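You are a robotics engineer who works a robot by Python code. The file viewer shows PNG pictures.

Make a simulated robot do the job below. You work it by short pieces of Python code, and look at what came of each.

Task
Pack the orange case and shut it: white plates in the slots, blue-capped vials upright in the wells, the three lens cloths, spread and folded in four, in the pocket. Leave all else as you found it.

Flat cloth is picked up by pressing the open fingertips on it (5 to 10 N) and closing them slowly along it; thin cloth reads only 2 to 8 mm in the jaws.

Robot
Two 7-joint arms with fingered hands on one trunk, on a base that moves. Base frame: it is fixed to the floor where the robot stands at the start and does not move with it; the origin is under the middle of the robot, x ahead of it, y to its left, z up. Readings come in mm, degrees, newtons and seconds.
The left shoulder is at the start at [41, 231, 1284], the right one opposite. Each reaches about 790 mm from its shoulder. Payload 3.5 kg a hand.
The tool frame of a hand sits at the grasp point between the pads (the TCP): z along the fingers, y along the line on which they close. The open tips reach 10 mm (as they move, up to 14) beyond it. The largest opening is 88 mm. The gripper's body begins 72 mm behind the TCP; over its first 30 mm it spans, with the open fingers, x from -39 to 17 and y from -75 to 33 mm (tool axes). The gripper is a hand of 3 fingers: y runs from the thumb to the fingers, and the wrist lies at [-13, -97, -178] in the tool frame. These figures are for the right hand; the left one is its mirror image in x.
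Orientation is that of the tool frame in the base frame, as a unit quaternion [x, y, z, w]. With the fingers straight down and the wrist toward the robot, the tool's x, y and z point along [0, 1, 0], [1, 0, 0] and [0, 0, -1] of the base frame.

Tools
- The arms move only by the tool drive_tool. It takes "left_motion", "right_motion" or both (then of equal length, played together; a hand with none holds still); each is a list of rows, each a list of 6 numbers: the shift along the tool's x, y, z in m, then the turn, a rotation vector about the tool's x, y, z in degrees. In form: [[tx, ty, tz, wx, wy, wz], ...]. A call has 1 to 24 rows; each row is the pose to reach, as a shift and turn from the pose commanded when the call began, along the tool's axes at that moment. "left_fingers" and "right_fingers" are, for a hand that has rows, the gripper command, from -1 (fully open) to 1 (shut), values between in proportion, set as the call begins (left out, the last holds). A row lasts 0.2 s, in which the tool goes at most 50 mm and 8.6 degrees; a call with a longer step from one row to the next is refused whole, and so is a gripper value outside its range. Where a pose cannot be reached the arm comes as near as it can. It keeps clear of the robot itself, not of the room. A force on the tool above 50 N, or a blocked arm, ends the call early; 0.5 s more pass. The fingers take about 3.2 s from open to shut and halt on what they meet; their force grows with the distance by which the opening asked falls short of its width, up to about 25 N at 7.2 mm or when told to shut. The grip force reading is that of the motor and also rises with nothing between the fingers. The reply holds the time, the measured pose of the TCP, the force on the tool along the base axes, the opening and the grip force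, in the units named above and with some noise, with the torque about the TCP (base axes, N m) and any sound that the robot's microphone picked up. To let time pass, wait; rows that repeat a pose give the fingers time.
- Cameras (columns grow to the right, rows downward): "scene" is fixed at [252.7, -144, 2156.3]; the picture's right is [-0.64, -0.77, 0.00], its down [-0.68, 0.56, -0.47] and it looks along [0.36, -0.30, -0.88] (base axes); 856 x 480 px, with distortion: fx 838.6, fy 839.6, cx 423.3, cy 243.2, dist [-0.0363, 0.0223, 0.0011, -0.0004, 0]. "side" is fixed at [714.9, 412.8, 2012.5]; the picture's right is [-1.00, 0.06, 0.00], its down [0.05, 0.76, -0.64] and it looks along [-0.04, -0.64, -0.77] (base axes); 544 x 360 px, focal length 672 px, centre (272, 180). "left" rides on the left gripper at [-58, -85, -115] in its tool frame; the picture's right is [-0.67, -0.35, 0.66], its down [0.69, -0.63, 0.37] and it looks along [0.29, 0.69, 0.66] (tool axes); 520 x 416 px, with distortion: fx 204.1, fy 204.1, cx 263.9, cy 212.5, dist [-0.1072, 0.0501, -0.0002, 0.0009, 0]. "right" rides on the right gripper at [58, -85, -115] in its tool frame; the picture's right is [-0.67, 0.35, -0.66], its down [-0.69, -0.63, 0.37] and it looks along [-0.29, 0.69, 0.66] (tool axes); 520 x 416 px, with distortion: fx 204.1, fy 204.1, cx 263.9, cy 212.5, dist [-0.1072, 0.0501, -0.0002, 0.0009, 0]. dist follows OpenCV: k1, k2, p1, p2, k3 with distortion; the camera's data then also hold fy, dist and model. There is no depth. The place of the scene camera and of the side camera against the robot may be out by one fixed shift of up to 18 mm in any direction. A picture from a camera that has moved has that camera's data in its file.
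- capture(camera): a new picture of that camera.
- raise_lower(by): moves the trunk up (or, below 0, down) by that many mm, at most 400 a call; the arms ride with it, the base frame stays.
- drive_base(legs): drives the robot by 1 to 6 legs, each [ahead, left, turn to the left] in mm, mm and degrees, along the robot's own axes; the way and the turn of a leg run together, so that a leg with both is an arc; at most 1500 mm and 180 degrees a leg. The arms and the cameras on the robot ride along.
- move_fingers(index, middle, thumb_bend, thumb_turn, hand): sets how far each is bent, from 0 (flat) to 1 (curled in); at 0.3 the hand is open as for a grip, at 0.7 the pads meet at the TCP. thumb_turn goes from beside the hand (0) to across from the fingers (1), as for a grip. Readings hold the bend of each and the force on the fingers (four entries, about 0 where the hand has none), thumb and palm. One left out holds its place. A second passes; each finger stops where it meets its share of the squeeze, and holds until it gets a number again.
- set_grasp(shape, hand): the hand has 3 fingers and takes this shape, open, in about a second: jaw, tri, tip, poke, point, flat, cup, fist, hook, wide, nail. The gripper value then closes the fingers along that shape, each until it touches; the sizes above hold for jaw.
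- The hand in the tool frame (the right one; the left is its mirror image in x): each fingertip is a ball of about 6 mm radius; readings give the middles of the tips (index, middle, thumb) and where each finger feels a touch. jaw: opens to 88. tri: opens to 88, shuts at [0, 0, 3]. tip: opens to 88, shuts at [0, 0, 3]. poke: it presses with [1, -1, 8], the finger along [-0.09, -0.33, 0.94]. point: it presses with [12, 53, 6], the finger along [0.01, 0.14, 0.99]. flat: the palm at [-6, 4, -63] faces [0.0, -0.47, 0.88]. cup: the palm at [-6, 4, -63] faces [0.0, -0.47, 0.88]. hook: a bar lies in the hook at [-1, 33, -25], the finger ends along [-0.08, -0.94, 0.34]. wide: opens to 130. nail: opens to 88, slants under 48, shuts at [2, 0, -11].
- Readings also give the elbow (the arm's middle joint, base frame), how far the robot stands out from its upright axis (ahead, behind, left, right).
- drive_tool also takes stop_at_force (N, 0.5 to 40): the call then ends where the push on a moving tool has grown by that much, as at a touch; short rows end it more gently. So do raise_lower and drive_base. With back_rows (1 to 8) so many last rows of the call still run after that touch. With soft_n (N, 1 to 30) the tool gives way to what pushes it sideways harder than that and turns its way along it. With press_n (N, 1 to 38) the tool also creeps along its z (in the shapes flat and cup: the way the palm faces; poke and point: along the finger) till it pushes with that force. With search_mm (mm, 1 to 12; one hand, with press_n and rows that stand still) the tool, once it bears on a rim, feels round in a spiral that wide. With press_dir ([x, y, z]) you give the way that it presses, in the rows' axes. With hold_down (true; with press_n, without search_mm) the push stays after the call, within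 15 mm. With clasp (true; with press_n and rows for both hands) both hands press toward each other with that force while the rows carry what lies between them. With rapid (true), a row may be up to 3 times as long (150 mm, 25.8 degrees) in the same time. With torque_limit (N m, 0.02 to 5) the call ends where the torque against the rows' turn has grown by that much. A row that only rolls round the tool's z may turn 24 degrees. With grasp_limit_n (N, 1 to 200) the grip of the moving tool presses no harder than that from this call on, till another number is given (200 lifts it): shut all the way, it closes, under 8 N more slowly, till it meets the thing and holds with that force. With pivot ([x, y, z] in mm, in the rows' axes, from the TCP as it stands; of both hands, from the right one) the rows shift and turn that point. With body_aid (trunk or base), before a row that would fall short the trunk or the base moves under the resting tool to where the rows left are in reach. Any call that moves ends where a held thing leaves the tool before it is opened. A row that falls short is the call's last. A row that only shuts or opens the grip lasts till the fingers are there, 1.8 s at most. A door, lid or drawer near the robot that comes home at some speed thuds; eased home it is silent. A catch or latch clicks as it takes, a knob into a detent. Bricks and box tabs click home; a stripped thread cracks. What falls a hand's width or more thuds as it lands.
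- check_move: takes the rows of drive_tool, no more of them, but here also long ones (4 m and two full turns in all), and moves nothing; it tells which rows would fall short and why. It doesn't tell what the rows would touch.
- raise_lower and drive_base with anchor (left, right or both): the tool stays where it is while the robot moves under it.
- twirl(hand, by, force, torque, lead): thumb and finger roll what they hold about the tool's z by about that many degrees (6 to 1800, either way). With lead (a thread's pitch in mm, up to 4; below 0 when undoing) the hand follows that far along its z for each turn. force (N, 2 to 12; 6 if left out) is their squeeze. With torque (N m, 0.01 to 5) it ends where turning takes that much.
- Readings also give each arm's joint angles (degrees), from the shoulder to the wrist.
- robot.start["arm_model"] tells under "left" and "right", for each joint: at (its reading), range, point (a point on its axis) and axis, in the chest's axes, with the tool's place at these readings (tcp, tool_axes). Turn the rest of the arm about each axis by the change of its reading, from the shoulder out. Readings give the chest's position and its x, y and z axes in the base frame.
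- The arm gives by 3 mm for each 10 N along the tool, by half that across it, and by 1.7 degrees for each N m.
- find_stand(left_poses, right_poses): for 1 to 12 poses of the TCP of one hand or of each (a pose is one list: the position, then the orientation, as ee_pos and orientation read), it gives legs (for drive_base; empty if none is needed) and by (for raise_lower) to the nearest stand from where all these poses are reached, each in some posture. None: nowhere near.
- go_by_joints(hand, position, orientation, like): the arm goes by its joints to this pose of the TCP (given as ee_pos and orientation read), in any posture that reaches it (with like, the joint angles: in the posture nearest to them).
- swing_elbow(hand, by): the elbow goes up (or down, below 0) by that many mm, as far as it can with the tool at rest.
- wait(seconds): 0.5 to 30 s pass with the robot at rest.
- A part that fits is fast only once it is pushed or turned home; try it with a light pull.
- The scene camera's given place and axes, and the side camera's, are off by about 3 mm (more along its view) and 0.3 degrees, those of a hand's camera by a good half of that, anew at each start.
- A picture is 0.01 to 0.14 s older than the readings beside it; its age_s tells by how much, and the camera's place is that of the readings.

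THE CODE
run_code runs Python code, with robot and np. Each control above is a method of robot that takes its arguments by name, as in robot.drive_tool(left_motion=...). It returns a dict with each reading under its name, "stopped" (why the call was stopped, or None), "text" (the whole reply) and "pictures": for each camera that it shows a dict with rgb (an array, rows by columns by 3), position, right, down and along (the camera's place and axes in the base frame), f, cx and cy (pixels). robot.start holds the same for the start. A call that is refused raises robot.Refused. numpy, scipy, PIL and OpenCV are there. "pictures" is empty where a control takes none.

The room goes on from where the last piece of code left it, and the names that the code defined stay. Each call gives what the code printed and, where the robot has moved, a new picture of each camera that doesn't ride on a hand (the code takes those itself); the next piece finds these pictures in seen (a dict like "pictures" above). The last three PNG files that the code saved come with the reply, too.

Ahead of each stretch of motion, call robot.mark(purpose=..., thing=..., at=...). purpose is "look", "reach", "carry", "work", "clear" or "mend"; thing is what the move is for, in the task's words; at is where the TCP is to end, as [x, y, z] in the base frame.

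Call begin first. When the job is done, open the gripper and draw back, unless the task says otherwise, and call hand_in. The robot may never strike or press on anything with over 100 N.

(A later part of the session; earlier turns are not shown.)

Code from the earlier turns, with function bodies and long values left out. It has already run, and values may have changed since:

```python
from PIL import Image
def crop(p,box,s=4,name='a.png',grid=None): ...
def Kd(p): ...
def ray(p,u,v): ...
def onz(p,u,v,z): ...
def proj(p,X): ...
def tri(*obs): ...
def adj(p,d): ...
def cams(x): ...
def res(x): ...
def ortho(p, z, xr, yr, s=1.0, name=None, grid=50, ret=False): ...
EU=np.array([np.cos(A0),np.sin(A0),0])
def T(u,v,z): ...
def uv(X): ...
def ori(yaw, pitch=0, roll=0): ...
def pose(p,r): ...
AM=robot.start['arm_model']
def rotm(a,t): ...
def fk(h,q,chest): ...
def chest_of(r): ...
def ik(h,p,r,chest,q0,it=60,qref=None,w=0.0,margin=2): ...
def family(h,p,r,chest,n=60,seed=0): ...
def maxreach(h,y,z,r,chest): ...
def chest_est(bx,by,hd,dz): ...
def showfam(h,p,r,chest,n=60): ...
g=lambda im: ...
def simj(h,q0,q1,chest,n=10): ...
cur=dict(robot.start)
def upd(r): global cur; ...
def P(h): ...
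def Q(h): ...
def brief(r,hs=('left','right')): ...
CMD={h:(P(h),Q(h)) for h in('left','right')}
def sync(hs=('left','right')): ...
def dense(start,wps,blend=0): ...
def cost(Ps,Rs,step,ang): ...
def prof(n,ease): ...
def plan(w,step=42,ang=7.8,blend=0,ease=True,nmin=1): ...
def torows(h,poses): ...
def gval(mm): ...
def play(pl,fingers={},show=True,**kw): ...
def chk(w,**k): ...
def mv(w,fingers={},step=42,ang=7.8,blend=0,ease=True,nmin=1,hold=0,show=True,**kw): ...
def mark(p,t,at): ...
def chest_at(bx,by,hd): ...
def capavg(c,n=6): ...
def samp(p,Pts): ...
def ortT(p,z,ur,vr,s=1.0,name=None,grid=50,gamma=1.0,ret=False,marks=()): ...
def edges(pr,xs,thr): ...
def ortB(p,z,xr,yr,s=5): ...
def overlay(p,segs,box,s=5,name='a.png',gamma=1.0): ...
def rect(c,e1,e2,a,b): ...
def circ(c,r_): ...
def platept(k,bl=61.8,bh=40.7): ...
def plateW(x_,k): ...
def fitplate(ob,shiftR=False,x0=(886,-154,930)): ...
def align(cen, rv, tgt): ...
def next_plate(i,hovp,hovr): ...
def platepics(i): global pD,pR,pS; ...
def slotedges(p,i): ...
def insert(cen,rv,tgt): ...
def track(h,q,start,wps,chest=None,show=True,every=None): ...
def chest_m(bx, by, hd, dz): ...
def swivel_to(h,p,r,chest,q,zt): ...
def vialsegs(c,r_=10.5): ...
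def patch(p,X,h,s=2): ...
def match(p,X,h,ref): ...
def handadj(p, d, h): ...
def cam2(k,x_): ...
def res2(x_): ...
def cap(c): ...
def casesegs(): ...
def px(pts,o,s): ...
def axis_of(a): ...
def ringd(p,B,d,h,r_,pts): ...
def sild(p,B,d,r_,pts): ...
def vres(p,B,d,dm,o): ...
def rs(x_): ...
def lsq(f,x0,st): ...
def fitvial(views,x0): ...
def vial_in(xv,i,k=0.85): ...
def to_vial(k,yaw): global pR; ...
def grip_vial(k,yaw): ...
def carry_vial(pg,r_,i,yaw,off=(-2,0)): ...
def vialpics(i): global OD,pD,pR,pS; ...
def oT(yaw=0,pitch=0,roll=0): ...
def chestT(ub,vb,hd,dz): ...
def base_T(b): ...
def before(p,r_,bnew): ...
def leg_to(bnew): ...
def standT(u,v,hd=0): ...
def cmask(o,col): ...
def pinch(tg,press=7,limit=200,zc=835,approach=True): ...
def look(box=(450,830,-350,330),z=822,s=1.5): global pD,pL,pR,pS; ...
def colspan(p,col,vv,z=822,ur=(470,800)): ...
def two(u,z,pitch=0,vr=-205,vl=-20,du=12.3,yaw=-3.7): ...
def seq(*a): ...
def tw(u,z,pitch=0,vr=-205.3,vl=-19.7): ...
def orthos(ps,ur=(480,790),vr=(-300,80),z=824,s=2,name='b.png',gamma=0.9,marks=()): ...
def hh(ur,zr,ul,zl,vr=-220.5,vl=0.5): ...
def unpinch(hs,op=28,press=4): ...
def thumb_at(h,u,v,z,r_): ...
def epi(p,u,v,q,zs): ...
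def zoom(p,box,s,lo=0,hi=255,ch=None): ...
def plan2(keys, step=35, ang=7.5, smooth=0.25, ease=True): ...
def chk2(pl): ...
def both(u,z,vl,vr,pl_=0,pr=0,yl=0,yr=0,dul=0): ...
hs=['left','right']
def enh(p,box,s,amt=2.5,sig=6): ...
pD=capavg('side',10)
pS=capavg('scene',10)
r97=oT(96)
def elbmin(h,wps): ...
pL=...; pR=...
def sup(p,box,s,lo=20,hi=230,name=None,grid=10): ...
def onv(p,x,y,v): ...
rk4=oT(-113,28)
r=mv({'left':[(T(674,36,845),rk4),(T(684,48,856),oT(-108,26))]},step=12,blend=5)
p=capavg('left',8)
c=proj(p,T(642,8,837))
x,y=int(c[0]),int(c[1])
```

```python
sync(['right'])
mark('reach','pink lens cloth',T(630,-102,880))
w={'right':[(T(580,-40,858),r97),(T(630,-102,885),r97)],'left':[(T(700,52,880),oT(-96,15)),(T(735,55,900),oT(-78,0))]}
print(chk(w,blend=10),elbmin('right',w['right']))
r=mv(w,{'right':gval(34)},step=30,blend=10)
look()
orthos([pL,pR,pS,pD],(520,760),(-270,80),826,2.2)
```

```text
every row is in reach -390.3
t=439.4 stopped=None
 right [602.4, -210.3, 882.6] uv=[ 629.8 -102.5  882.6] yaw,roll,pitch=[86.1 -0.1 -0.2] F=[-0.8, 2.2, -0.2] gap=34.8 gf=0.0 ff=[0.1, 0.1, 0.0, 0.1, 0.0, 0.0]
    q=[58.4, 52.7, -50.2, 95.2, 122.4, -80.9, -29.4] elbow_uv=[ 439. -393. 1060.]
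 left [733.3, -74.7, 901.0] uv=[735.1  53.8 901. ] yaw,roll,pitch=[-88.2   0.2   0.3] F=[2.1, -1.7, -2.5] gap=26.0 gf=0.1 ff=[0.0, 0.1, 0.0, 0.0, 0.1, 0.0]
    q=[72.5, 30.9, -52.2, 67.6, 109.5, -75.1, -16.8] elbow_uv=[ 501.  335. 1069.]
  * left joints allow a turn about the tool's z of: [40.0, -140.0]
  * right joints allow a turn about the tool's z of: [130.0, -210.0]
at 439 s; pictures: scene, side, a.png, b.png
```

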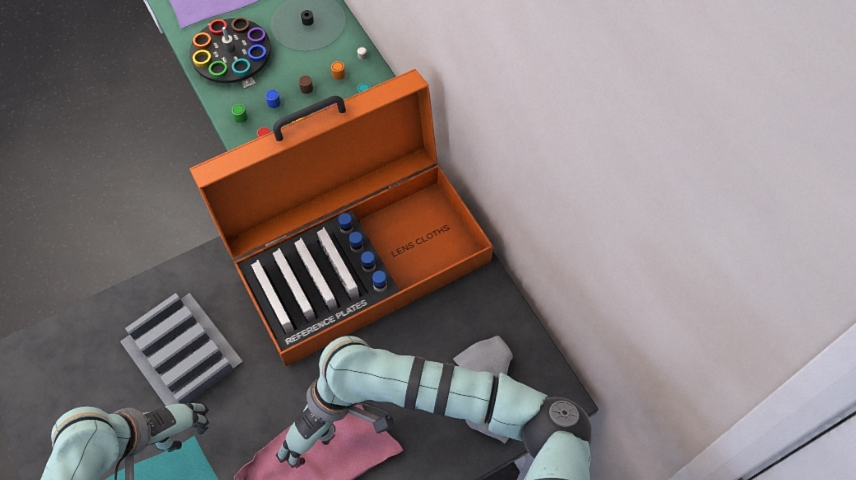

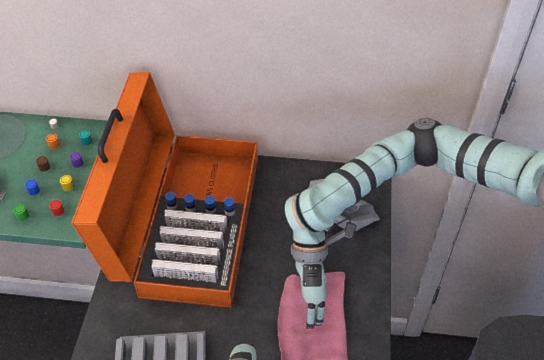

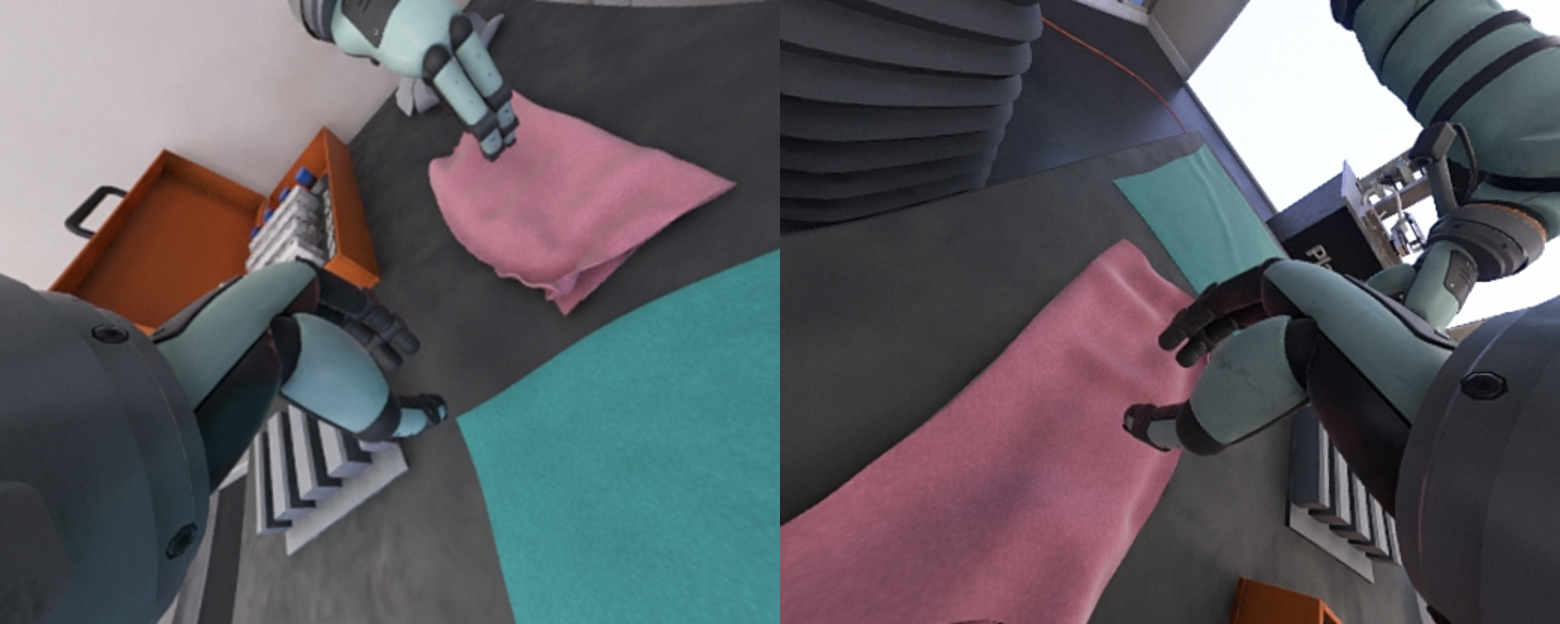

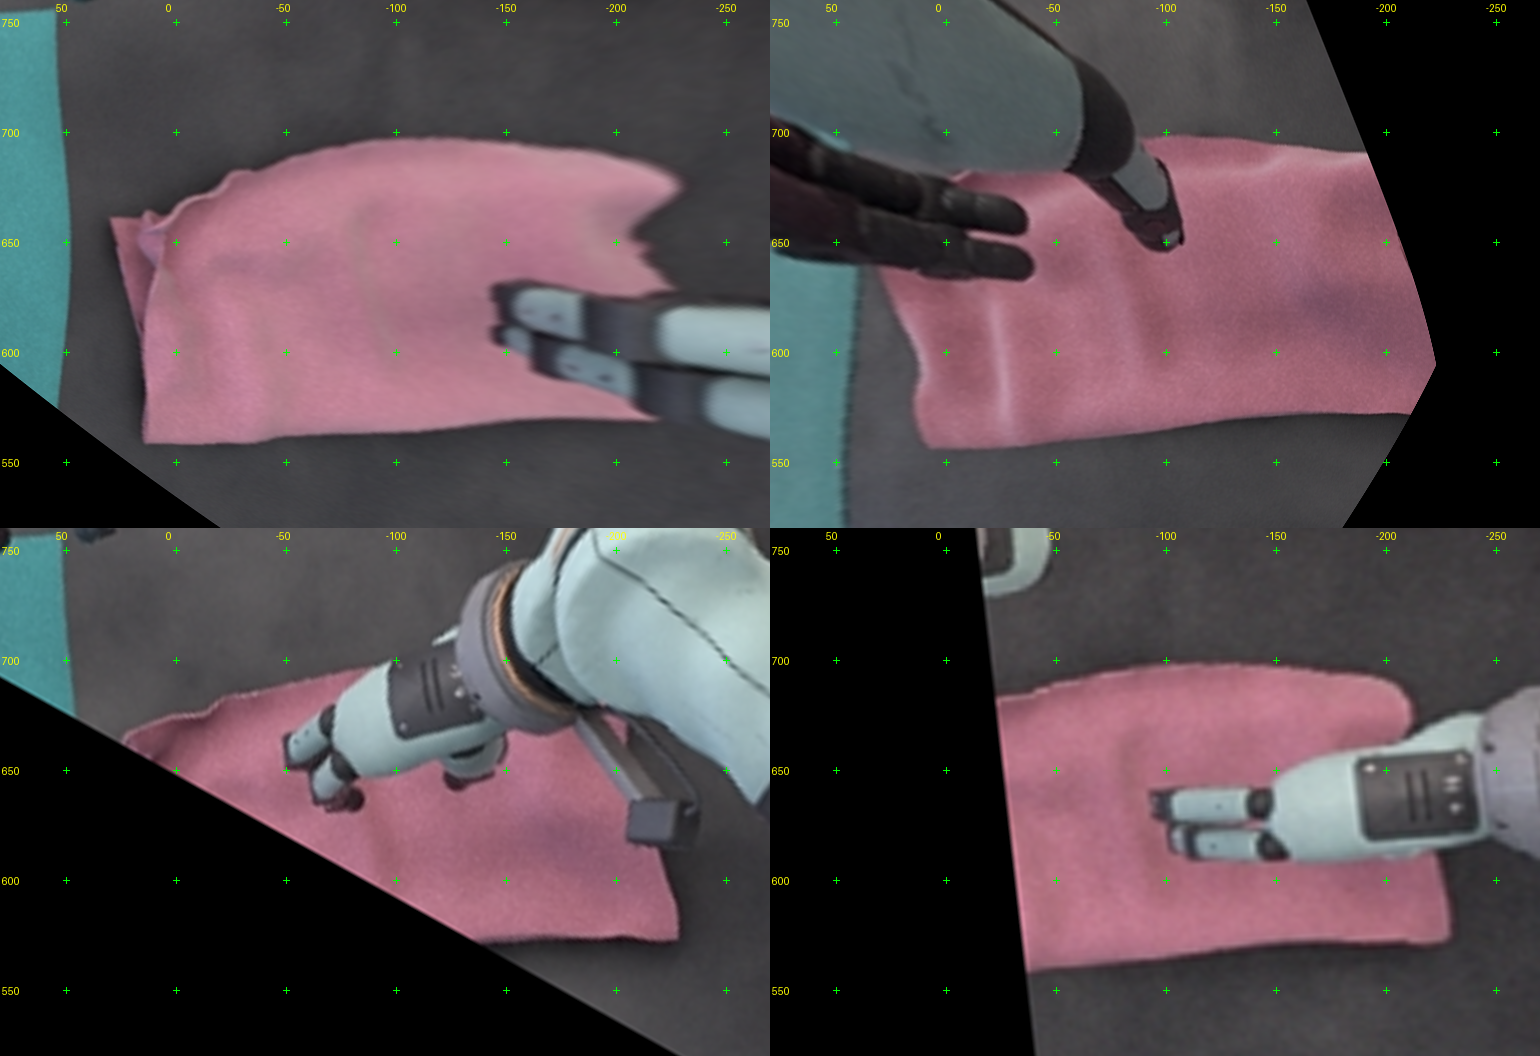

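```python
r97=oT(97);pm=T(623,-97,835)
mark('reach','pink lens cloth',pm)
r=mv({'right':[(T(623,-97,858),r97),(pm,r97)]},{'right':gval(37)},step=25,blend=8,show=False)
r=pinch({'right':(pm,r97)},press=10,limit=20,approach=False)
mark('work','pink lens cloth',T(623,-97,878))
r=mv({'right':[(T(623,-97,878),r97)]},step=14)
look()
```

```text
t=441.9 stopped=None
 right [596.9, -204.5, 830.8] uv=[623.3 -97.7 830.8] yaw,roll,pitch=[86.9 -0.1  0. ] F=[-0.1, -0.1, 12.5] gap=35.2 gf=0.0 ff=[0.1, 0.0, 0.0, 0.0, 0.0, 0.1]
    q=[53.6, 48.8, -51.1, 91.8, 117.4, -77.7, -34.9] elbow_uv=[ 431. -383. 1030.]
  * left_mean force: [3.36, -0.33, -0.84]
  * right_mean force: [-0.23, 0.42, 9.47]
  * right joints allow a turn about the tool's z of: [160.0, -210.0]
{'right': [[5.0, 23.4, 3.1], [-8.7, 24.2, 2.9], [0.3, -25.3, 2.7]]}
t=445.8 stopped=None
 right [597.2, -204.8, 830.9] uv=[623.7 -98.  830.9] yaw,roll,pitch=[86.9 -0.1 -0.2] F=[-1.6, 2.8, 10.7] gap=0.0 gf=20.2 ff=[0.0, 0.0, 0.0, 0.1, 0.0, 0.0]
    q=[53.7, 48.9, -51.2, 91.8, 117.3, -77.8, -34.8] elbow_uv=[ 431. -383. 1031.]
  * left_mean force: [2.58, 0.2, -0.77]
  * right_mean force: [-1.44, 1.93, 9.97]
  * right joints allow a turn about the tool's z of: [160.0, -210.0]
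{'right': [[5.4, 1.9, 2.4], [-11.0, 0.2, 2.4], [0.6, -7.4, 3.6]]}
t=447.2 stopped=None
 right [596.8, -203.9, 874.2] uv=[623.1 -97.2 874.2] yaw,roll,pitch=[86.9 -0.  -0.3] F=[-2.0, 0.8, -2.2] gap=0.0 gf=19.7 ff=[0.0, 0.0, 0.0, 0.1, 0.1, 0.0]
    q=[57.5, 52.0, -50.6, 96.0, 121.1, -80.3, -29.5] elbow_uv=[ 438. -391. 1055.]
  * right joints allow a turn about the tool's z of: [130.0, -210.0]
at 447 s; pictures: scene, side, a.png
```

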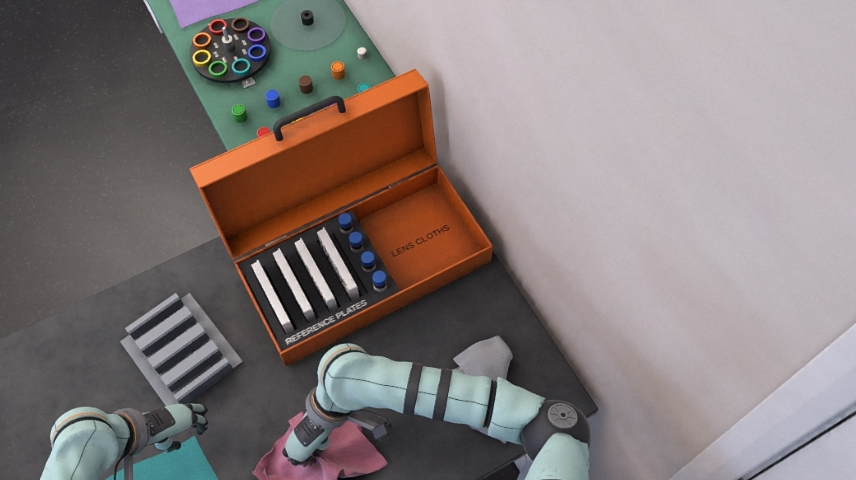

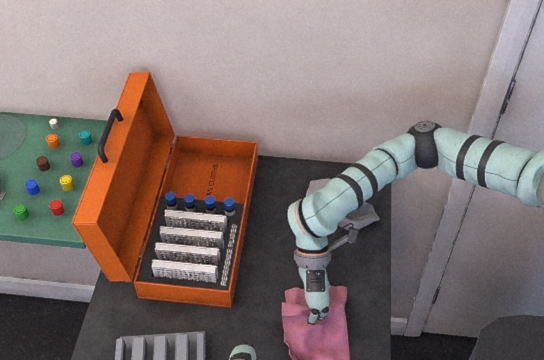

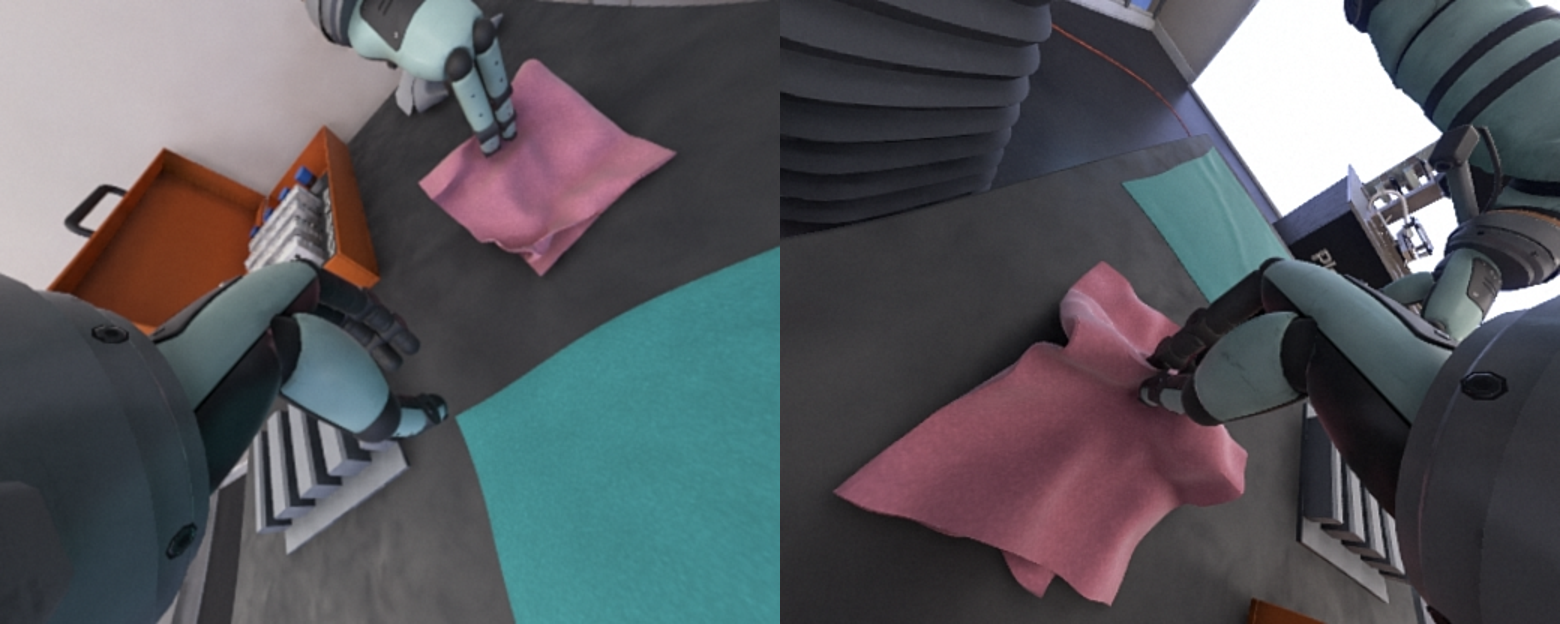

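```python
sync(['right'])
mark('work','pink lens cloth',T(630,-105,975))
w={'right':[(T(626,-100,930),r97),(T(630,-105,975),oT(90))]}
print(chk(w,blend=10),elbmin('right',w['right']))
r=mv(w,step=22,blend=10)
look()
```

```text
every row is in reach -406.3
t=448.9 stopped=None
 right [601.5, -212.6, 974.9] uv=[ 629.3 -104.9  974.9] yaw,roll,pitch=[79.9  0.1  0.3] F=[-1.8, 1.3, -0.5] gap=0.0 gf=20.3 ff=[0.0, 0.1, 0.0, 0.0, 0.0, 0.0]
    q=[66.5, 59.6, -48.1, 101.5, 128.7, -82.9, -16.1] elbow_uv=[ 443. -408. 1112.]
  * right joints allow a turn about the tool's z of: [130.0, -50.0]
at 450 s; pictures: scene, side, a.png
```

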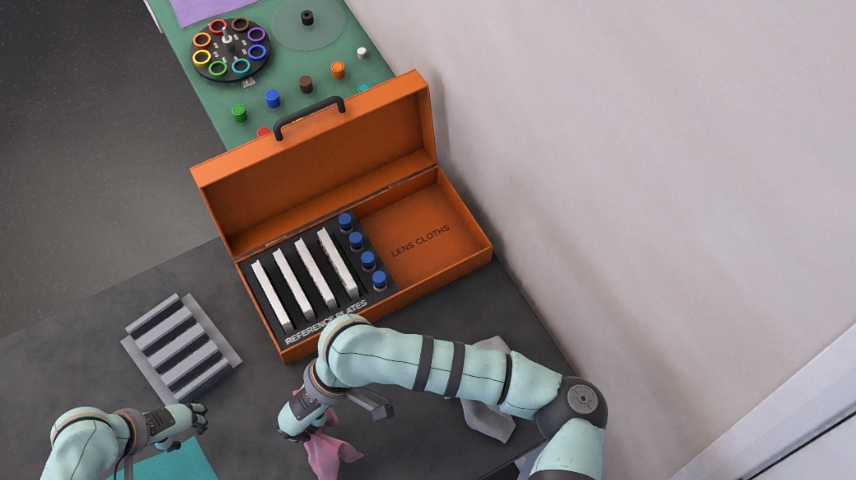

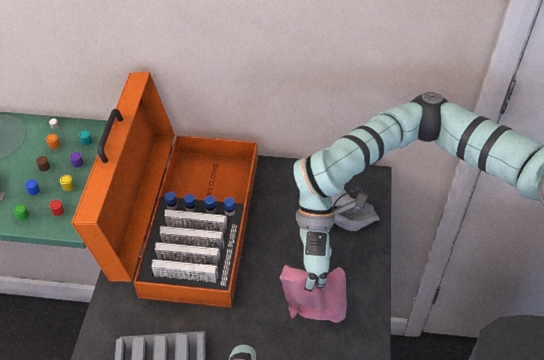

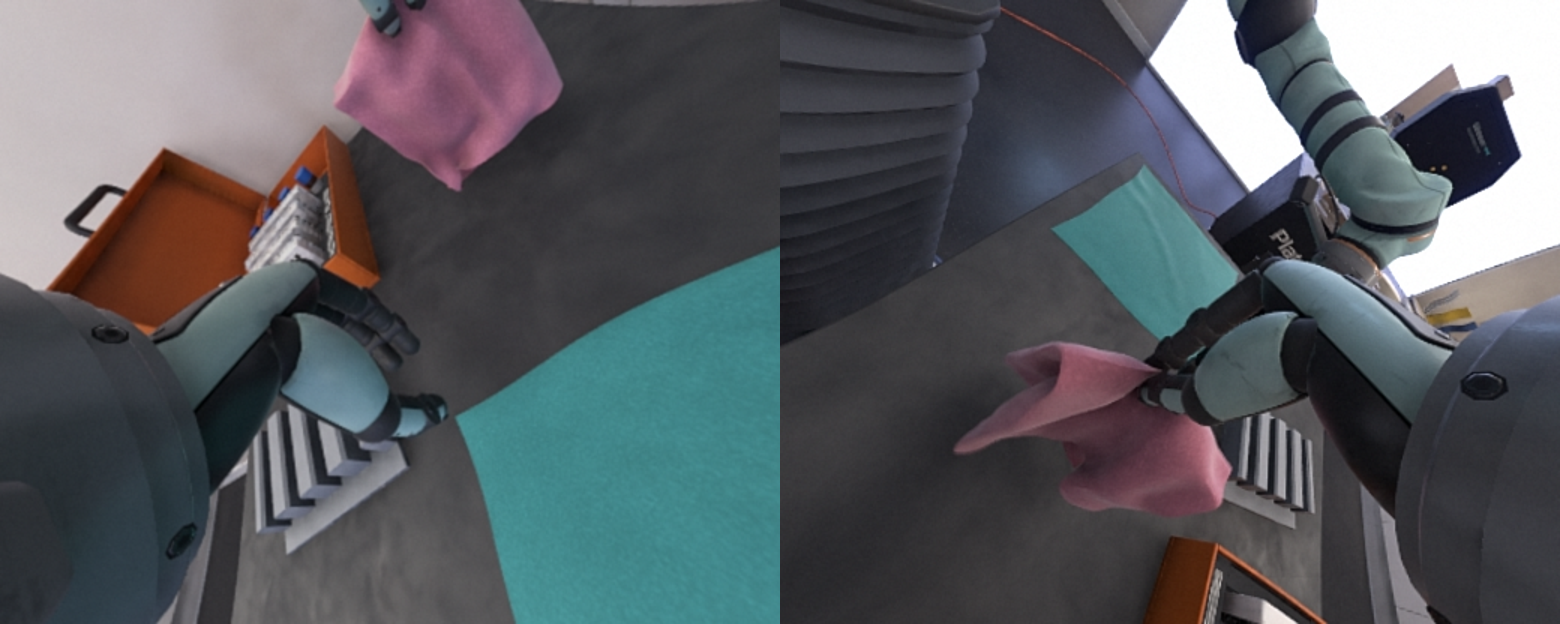

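```python
r2=oT(2)
wps=[(T(650,-200,1005),oT(55)),(T(668,-330,1010),oT(20)),(T(677,-427,1010),r2)]
q=track('right',cur['right_joint angles'],CMD['right'],wps)
print(cur['robot x, y, heading'])
print(chk({'right':wps},blend=30))
```

```text
[ 650. -200. 1005.] q [ 62.  78. -45. 108. 117. -70.   7.] err 0.3 el [ 381. -464. 1154.] wr [ 605. -287. 1183.]
[ 668. -330. 1010.] q [ 56.  93. -45. 106. 106. -60.  28.] err 0.0 el [ 318. -491. 1194.] wr [ 581. -375. 1188.]
[ 677. -427. 1010.] q [ 53.  97. -47.  97. 104. -58.  34.] err 0.0 el [ 299. -495. 1207.] wr [ 581. -443. 1188.]
min elbow v -494.9
[154.8, 0.5, -9.9]
every row is in reach
at 453 s; pictures: scene, side
```

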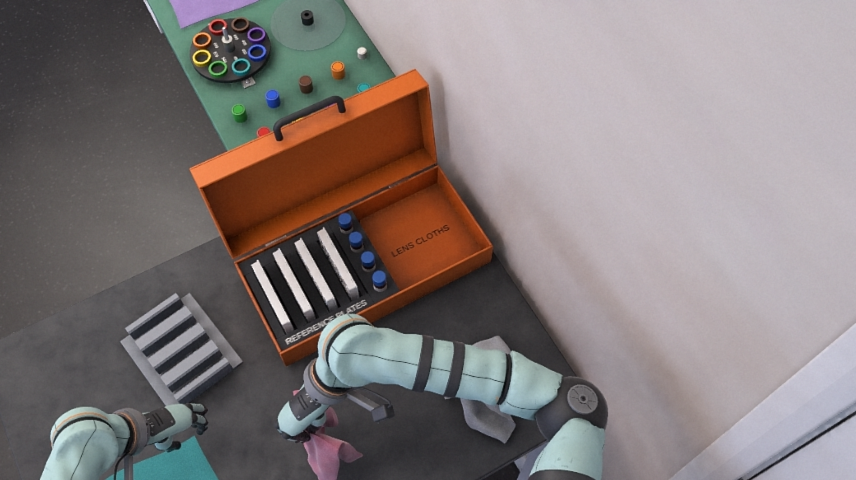

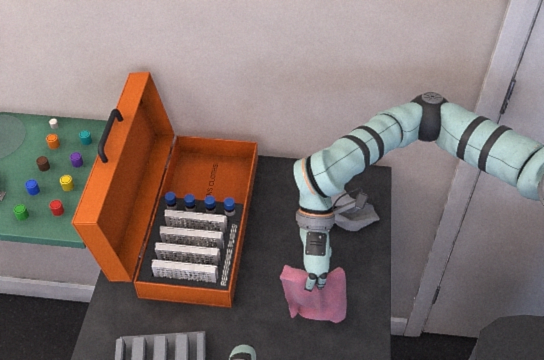

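```python
ch=chest_of(cur);q0=np.array(cur['right_joint angles'])
ch2=(ch[0]+88*EU,ch[1])
wipe=[(T(760,-428,942),r2),(T(790,-428,914),r2),(T(835,-428,906),r2),(T(895,-428,893),r2),(T(921,-428,870),r2),(T(922,-428,845),r2)]
for dz in (-60,-90,-120):
    q=swivel_to('right',*CMD['right'],ch,q0,1112+dz)
    print('dz',dz,q.round(),uv(fk('right',q,ch)[2][3]).round())
    q=track('right',q,CMD['right'],wps,ch)
    q=track('right',q,(wps[-1][0]+88*EU,r2),wipe,ch2)
print(AM['right']['range'])
```

```text
dz -60 [  57.   50.  -31.  100.  125. -100.   -7.] [ 444. -384. 1054.]
[ 650. -200. 1005.] q [ 49.  65. -23. 108. 114. -89.  15.] err 0.3 el [ 389. -448. 1084.] wr [ 605. -286. 1183.]
[ 668. -330. 1010.] q [ 37.  79. -15. 105. 102. -81.  33.] err 0.0 el [ 327. -488. 1117.] wr [ 581. -375. 1188.]
[ 677. -427. 1010.] q [ 32.  83. -11.  96.  98. -78.  38.] err 0.0 el [ 304. -497. 1133.] wr [ 581. -443. 1188.]
min elbow v -496.8
[ 760. -428.  942.] q [ 24.  79. -12.  97.  90. -70.  36.] err 0.1 el [ 382. -495. 1099.] wr [ 664. -444. 1120.]
[ 790. -428.  914.] q [ 30.  72. -16.  89.  85. -70.  32.] err 0.1 el [ 409. -480. 1073.] wr [ 694. -444. 1092.]
[ 835. -428.  906.] q [ 40.  64. -20.  76.  84. -71.  26.] err 0.2 el [ 453. -455. 1060.] wr [ 739. -444. 1084.]
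[ 895. -428.  893.] q [ 54.  54. -23.  53.  81. -68.  14.] err 0.2 el [ 514. -408. 1060.] wr [ 799. -444. 1071.]
[ 921. -428.  870.] q [ 61.  47. -24.  35.  80. -63.   2.] err 0.1 el [ 547. -371. 1067.] wr [ 825. -444. 1048.]
[ 922. -428.  845.] q [ 62.  45. -24.  29.  79. -58.  -4.] err 0.2 el [ 554. -359. 1063.] wr [ 826. -444. 1023.]
min elbow v -497.0
dz -90 [  53.   42.  -22.  100.  124. -112.   -2.] [ 443. -362. 1022.]
[ 650. -200. 1005.] q [  45.   55.  -12.  107.  113. -103.   19.] err 0.3 el [ 396. -425. 1042.] wr [ 605. -286. 1183.]
[ 668. -330. 1010.] q [ 34.  66.  -2. 105. 100. -98.  36.] err 0.0 el [ 341. -467. 1060.] wr [ 581. -375. 1188.]
[ 677. -427. 1010.] q [ 30.  69.   4.  96.  94. -95.  40.] err 0.0 el [ 321. -479. 1070.] wr [ 581. -443. 1188.]
min elbow v -479.3
[ 760. -428.  942.] q [ 23.  63.   4.  96.  85. -88.  35.] err 0.1 el [ 392. -470. 1030.] wr [ 664. -444. 1120.]
[ 790. -428.  914.] q [ 28.  58.   0.  88.  80. -85.  30.] err 0.1 el [ 417. -453. 1016.] wr [ 694. -444. 1092.]
[ 835. -428.  906.] q [ 38.  54.  -4.  76.  77. -83.  24.] err 0.1 el [ 459. -430. 1018.] wr [ 739. -444. 1084.]
[ 895. -428.  893.] q [ 52.  47.  -8.  53.  72. -76.  12.] err 0.1 el [ 518. -390. 1038.] wr [ 799. -444. 1071.]
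[ 921. -428.  870.] q [ 60.  43.  -9.  35.  69. -67.   0.] err 0.1 el [ 550. -361. 1056.] wr [ 825. -444. 1048.]
[ 922. -428.  845.] q [ 61.  41. -10.  29.  68. -62.  -5.] err 0.2 el [ 556. -351. 1055.] wr [ 826. -444. 1023.]
min elbow v -479.3
dz -120 [  51.   34.  -14.  100.  124. -125.    5.] [ 443. -334.  994.]
[ 650. -200. 1005.] q [  44.   45.   -3.  107.  113. -118.   24.] err 0.2 el [ 406. -393. 1005.] wr [ 605. -286. 1183.]
[ 668. -330. 1010.] q [  35.   53.    8.  105.   99. -114.   39.] err 0.0 el [ 361. -434. 1013.] wr [ 581. -375. 1188.]
[ 677. -427. 1010.] q [  33.   56.   14.   96.   90. -112.   40.] err 0.0 el [ 346. -447. 1022.] wr [ 581. -443. 1188.]
min elbow v -447.3
[ 760. -428.  942.] q [  26.   49.   16.   97.   81. -104.   33.] err 0.1 el [ 413. -431.  980.] wr [ 664. -444. 1120.]
[ 790. -428.  914.] q [ 30.  46.  13.  89.  74. -98.  26.] err 0.1 el [ 434. -414.  973.] wr [ 694. -444. 1092.]
[ 835. -428.  906.] q [ 38.  44.  10.  76.  69. -93.  20.] err 0.1 el [ 472. -397.  987.] wr [ 739. -444. 1084.]
[ 895. -428.  893.] q [ 52.  41.   5.  53.  63. -82.   8.] err 0.1 el [ 526. -369. 1022.] wr [ 799. -444. 1071.]
[ 921. -428.  870.] q [ 60.  39.   3.  35.  59. -71.  -2.] err 0.1 el [ 553. -350. 1048.] wr [ 825. -444. 1048.]
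[ 922. -428.  845.] q [ 61.  38.   3.  29.  58. -65.  -7.] err 0.2 el [ 558. -343. 1050.] wr [ 826. -444. 1023.]
min elbow v -447.3
[[-66.0, 170.0], [-23.0, 147.0], [-147.0, 147.0], [2.0, 144.0], [-164.0, 164.0], [-164.0, 164.0], [-172.0, 172.0]]
at 453 s; pictures: none, as the robot has not moved
```

```python
mark('carry','pink lens cloth',T(765,-427,1005))
r=upd(robot.swing_elbow(hand='right',by=-122));brief(r,['right'])
wps=[(T(650,-200,1000),oT(55)),(T(668,-330,1005),oT(20)),(T(677,-427,1005),r2)]
em=elbmin('right',wps);print(em)
if em>-456:
    r=mv({'right':wps},step=36,ang=6.5,blend=40)
    if not r['stopped']:
        r=upd(robot.drive_base(legs=[[88,0,0]]));sync(hs);brief(r);print(r['robot x, y, heading'])
look()
```

```text
t=454.3 stopped=None
 right [601.7, -212.4, 975.0] uv=[ 629.4 -104.7  975. ] yaw,roll,pitch=[79.8  0.2  0.4] F=[-0.7, 1.1, -0.7] gap=0.0 gf=20.0 ff=[0.0, 0.0, 0.0, 0.0, 0.0, 0.0]
    q=[50.5, 34.6, -13.9, 100.5, 124.5, -124.5, 5.1] elbow_uv=[ 440. -336.  995.]
-446.3
t=458.4 stopped=None
 right [592.4, -537.9, 1003.2] uv=[ 676.8 -426.9 1003.2] yaw,roll,pitch=[-7.7  0.1 -0.3] F=[-1.4, 1.4, -0.3] gap=0.0 gf=20.2 ff=[0.1, 0.1, 0.0, 0.0, 0.0, 0.0]
    q=[32.2, 55.8, 14.4, 96.6, 90.4, -112.3, 40.6] elbow_uv=[ 343. -447. 1018.]
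  * right joints allow a turn about the tool's z of: [90.0, -90.0]
t=460.2 stopped=None
 left [820.0, -89.5, 900.9] uv=[823.1  54.3 900.9] yaw,roll,pitch=[-88.3   0.2   0.3] F=[4.1, -0.9, -0.2] gap=26.0 gf=0.0 ff=[0.0, 0.0, 0.1, 0.1, 0.1, 0.0]
    q=[72.5, 31.1, -52.1, 67.7, 109.6, -75.3, -16.8] elbow_uv=[ 588.  336. 1068.]
 right [678.9, -552.4, 1003.8] uv=[ 764.5 -426.1 1003.8] yaw,roll,pitch=[-7.7  0.1 -0.3] F=[1.0, 1.3, -1.4] gap=0.0 gf=20.3 ff=[0.0, 0.0, 0.0, 0.0, 0.0, 0.0]
    q=[32.1, 55.9, 14.4, 96.9, 90.5, -112.4, 40.8] elbow_uv=[ 431. -448. 1018.]
[240.1, -13.7, -9.9]
at 461 s; pictures: scene, side, a.png
```

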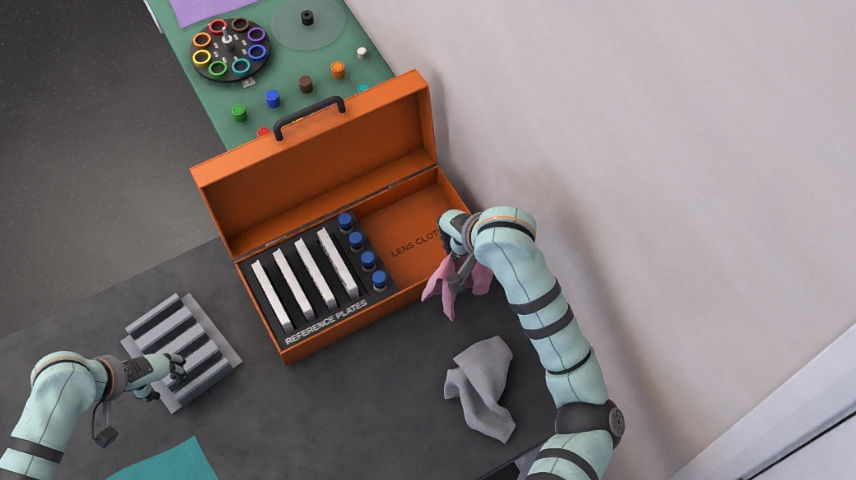

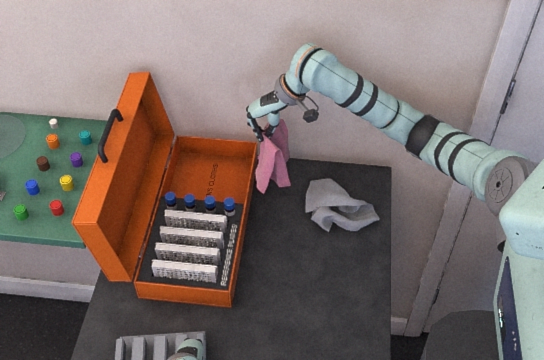

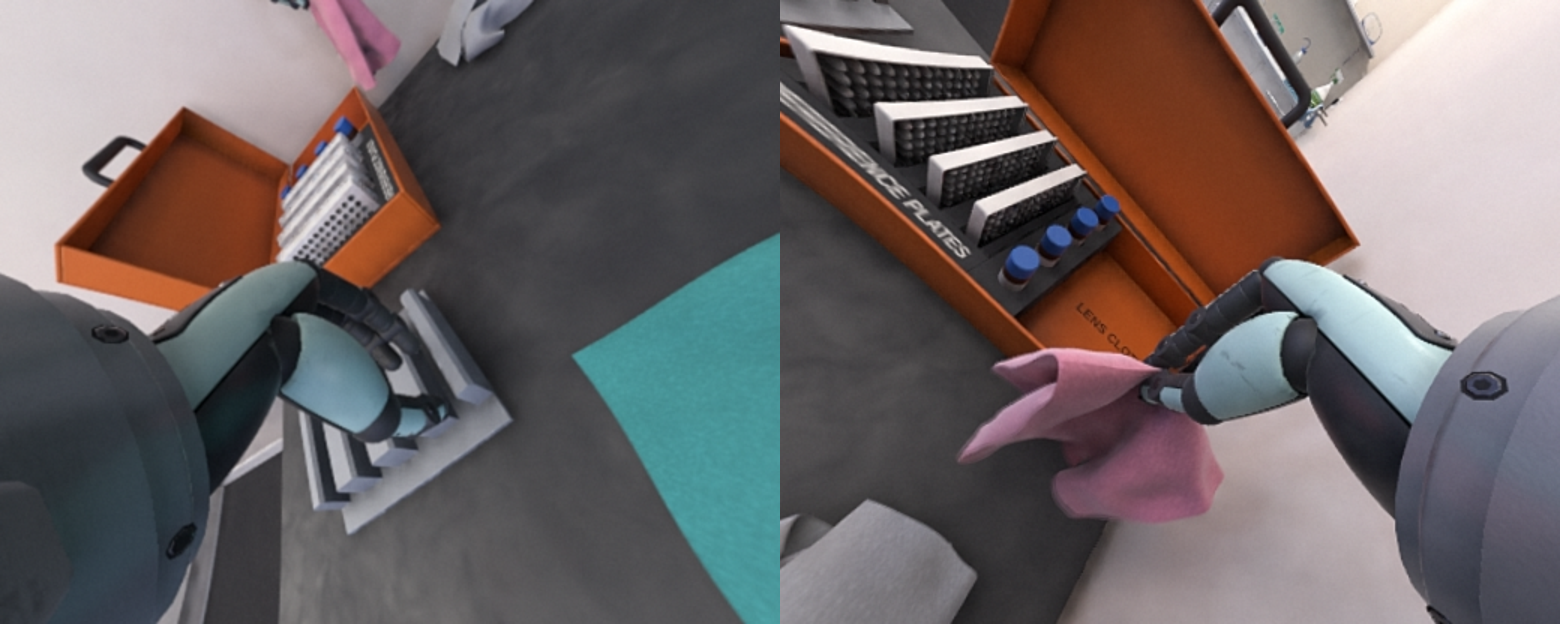

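```python
a=crop(pS,(400,220,520,340),7,None,10);b=crop(pD,(230,100,330,220),7,None,10)
im=Image.new('RGB',(1540,840));im.paste(a,(0,0));im.paste(b,(840,0));im.save('b.png')
crop(pR,(100,210,320,370),6,'c.png',20)
```

```text
at 461 s; pictures: b.png, c.png
```

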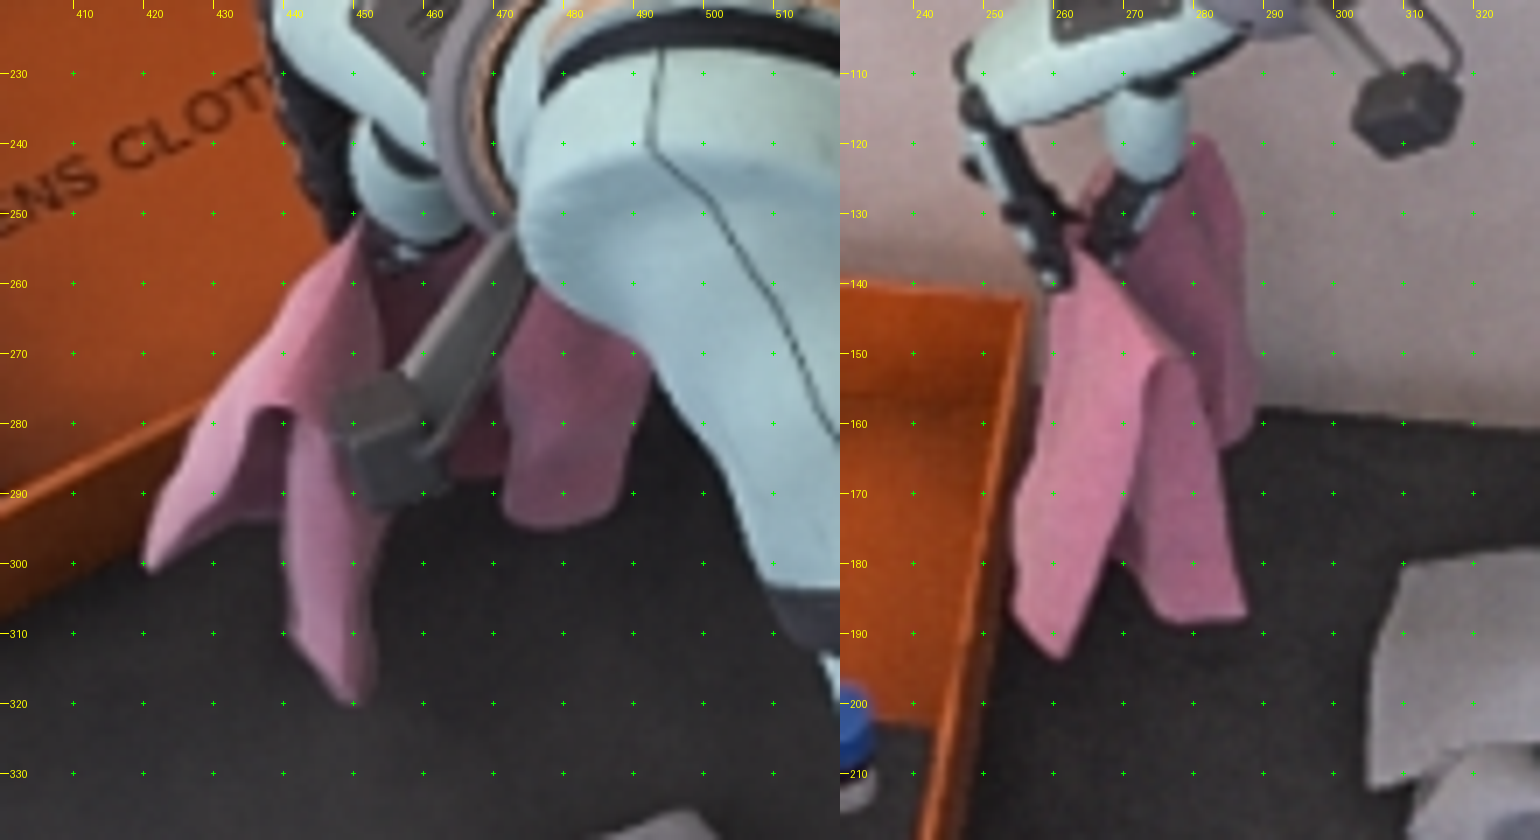

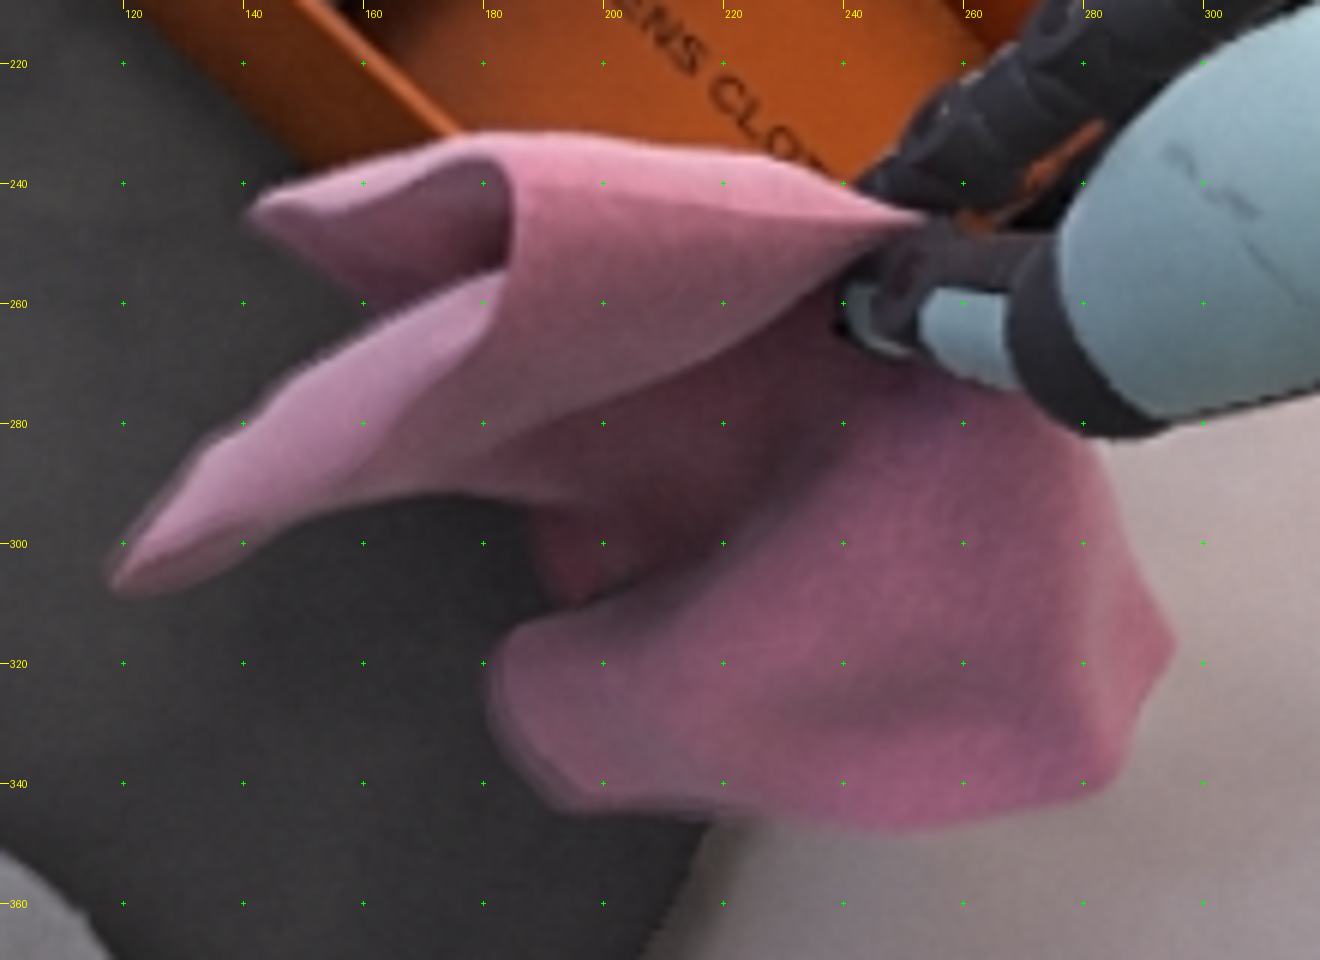

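```python
for n,obs in dict(farL=[(pS,420.5,301),(pD,260.5,193),(pR,141,244)],nearL=[(pS,450,320),(pD,287,187),(pR,118,306)],crL=[(pS,438,278),(pD,275,151),(pR,181,237)],crR=[(pD,281,119),(pR,295,317)],nearR=[(pS,480,294),(pD,287,161),(pR,190,338)]).items():
    X,e=tri(*obs);print(n,uv(X),e)
```

```text
farL [ 759.5 -365.8  886.7] [1.4, 4.0, 5.0]
nearL [ 705.3 -390.7  887.6] [2.3, 3.2, 5.3]
crL [ 733.  -381.1 1008.4] [1.2, 0.6, 1.6]
crR [ 728.9 -455.2 1030.4] [2.5, 2.5]
nearR [ 714.3 -455.2  902.8] [4.6, 3.0, 6.7]
at 461 s; pictures: none, as the robot has not moved
```

```python
mark('carry','pink lens cloth',T(922,-428,850))
wp1=[(T(762,-428,950),r2),(T(792,-428,918),r2),(T(835,-428,906),r2),(T(885,-428,896),r2)]
print(chk({'right':wp1},blend=12),elbmin('right',wp1))
r=mv({'right':wp1},step=20,blend=12)
look()
a=crop(pS,(360,170,520,320),5,None,10);b=crop(pD,(160,90,320,240),5,None,10)
im=Image.new('RGB',(1600,750));im.paste(a,(0,0));im.paste(b,(800,0));im.save('b.png')
```

```text
every row is in reach -446.2
t=463.5 stopped=None
 right [797.4, -574.9, 896.3] uv=[ 885.1 -427.7  896.3] yaw,roll,pitch=[-8.2  0.1 -0.1] F=[-1.5, 1.2, 0.1] gap=0.0 gf=19.9 ff=[0.1, 0.0, 0.0, 0.0, 0.0, 0.0]
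    q=[48.7, 42.1, 5.3, 59.2, 64.6, -84.7, 12.5] elbow_uv=[ 511. -378. 1014.]
  * right joints allow a turn about the tool's z of: [90.0, -30.0]
at 464 s; pictures: scene, side, a.png, b.png
```

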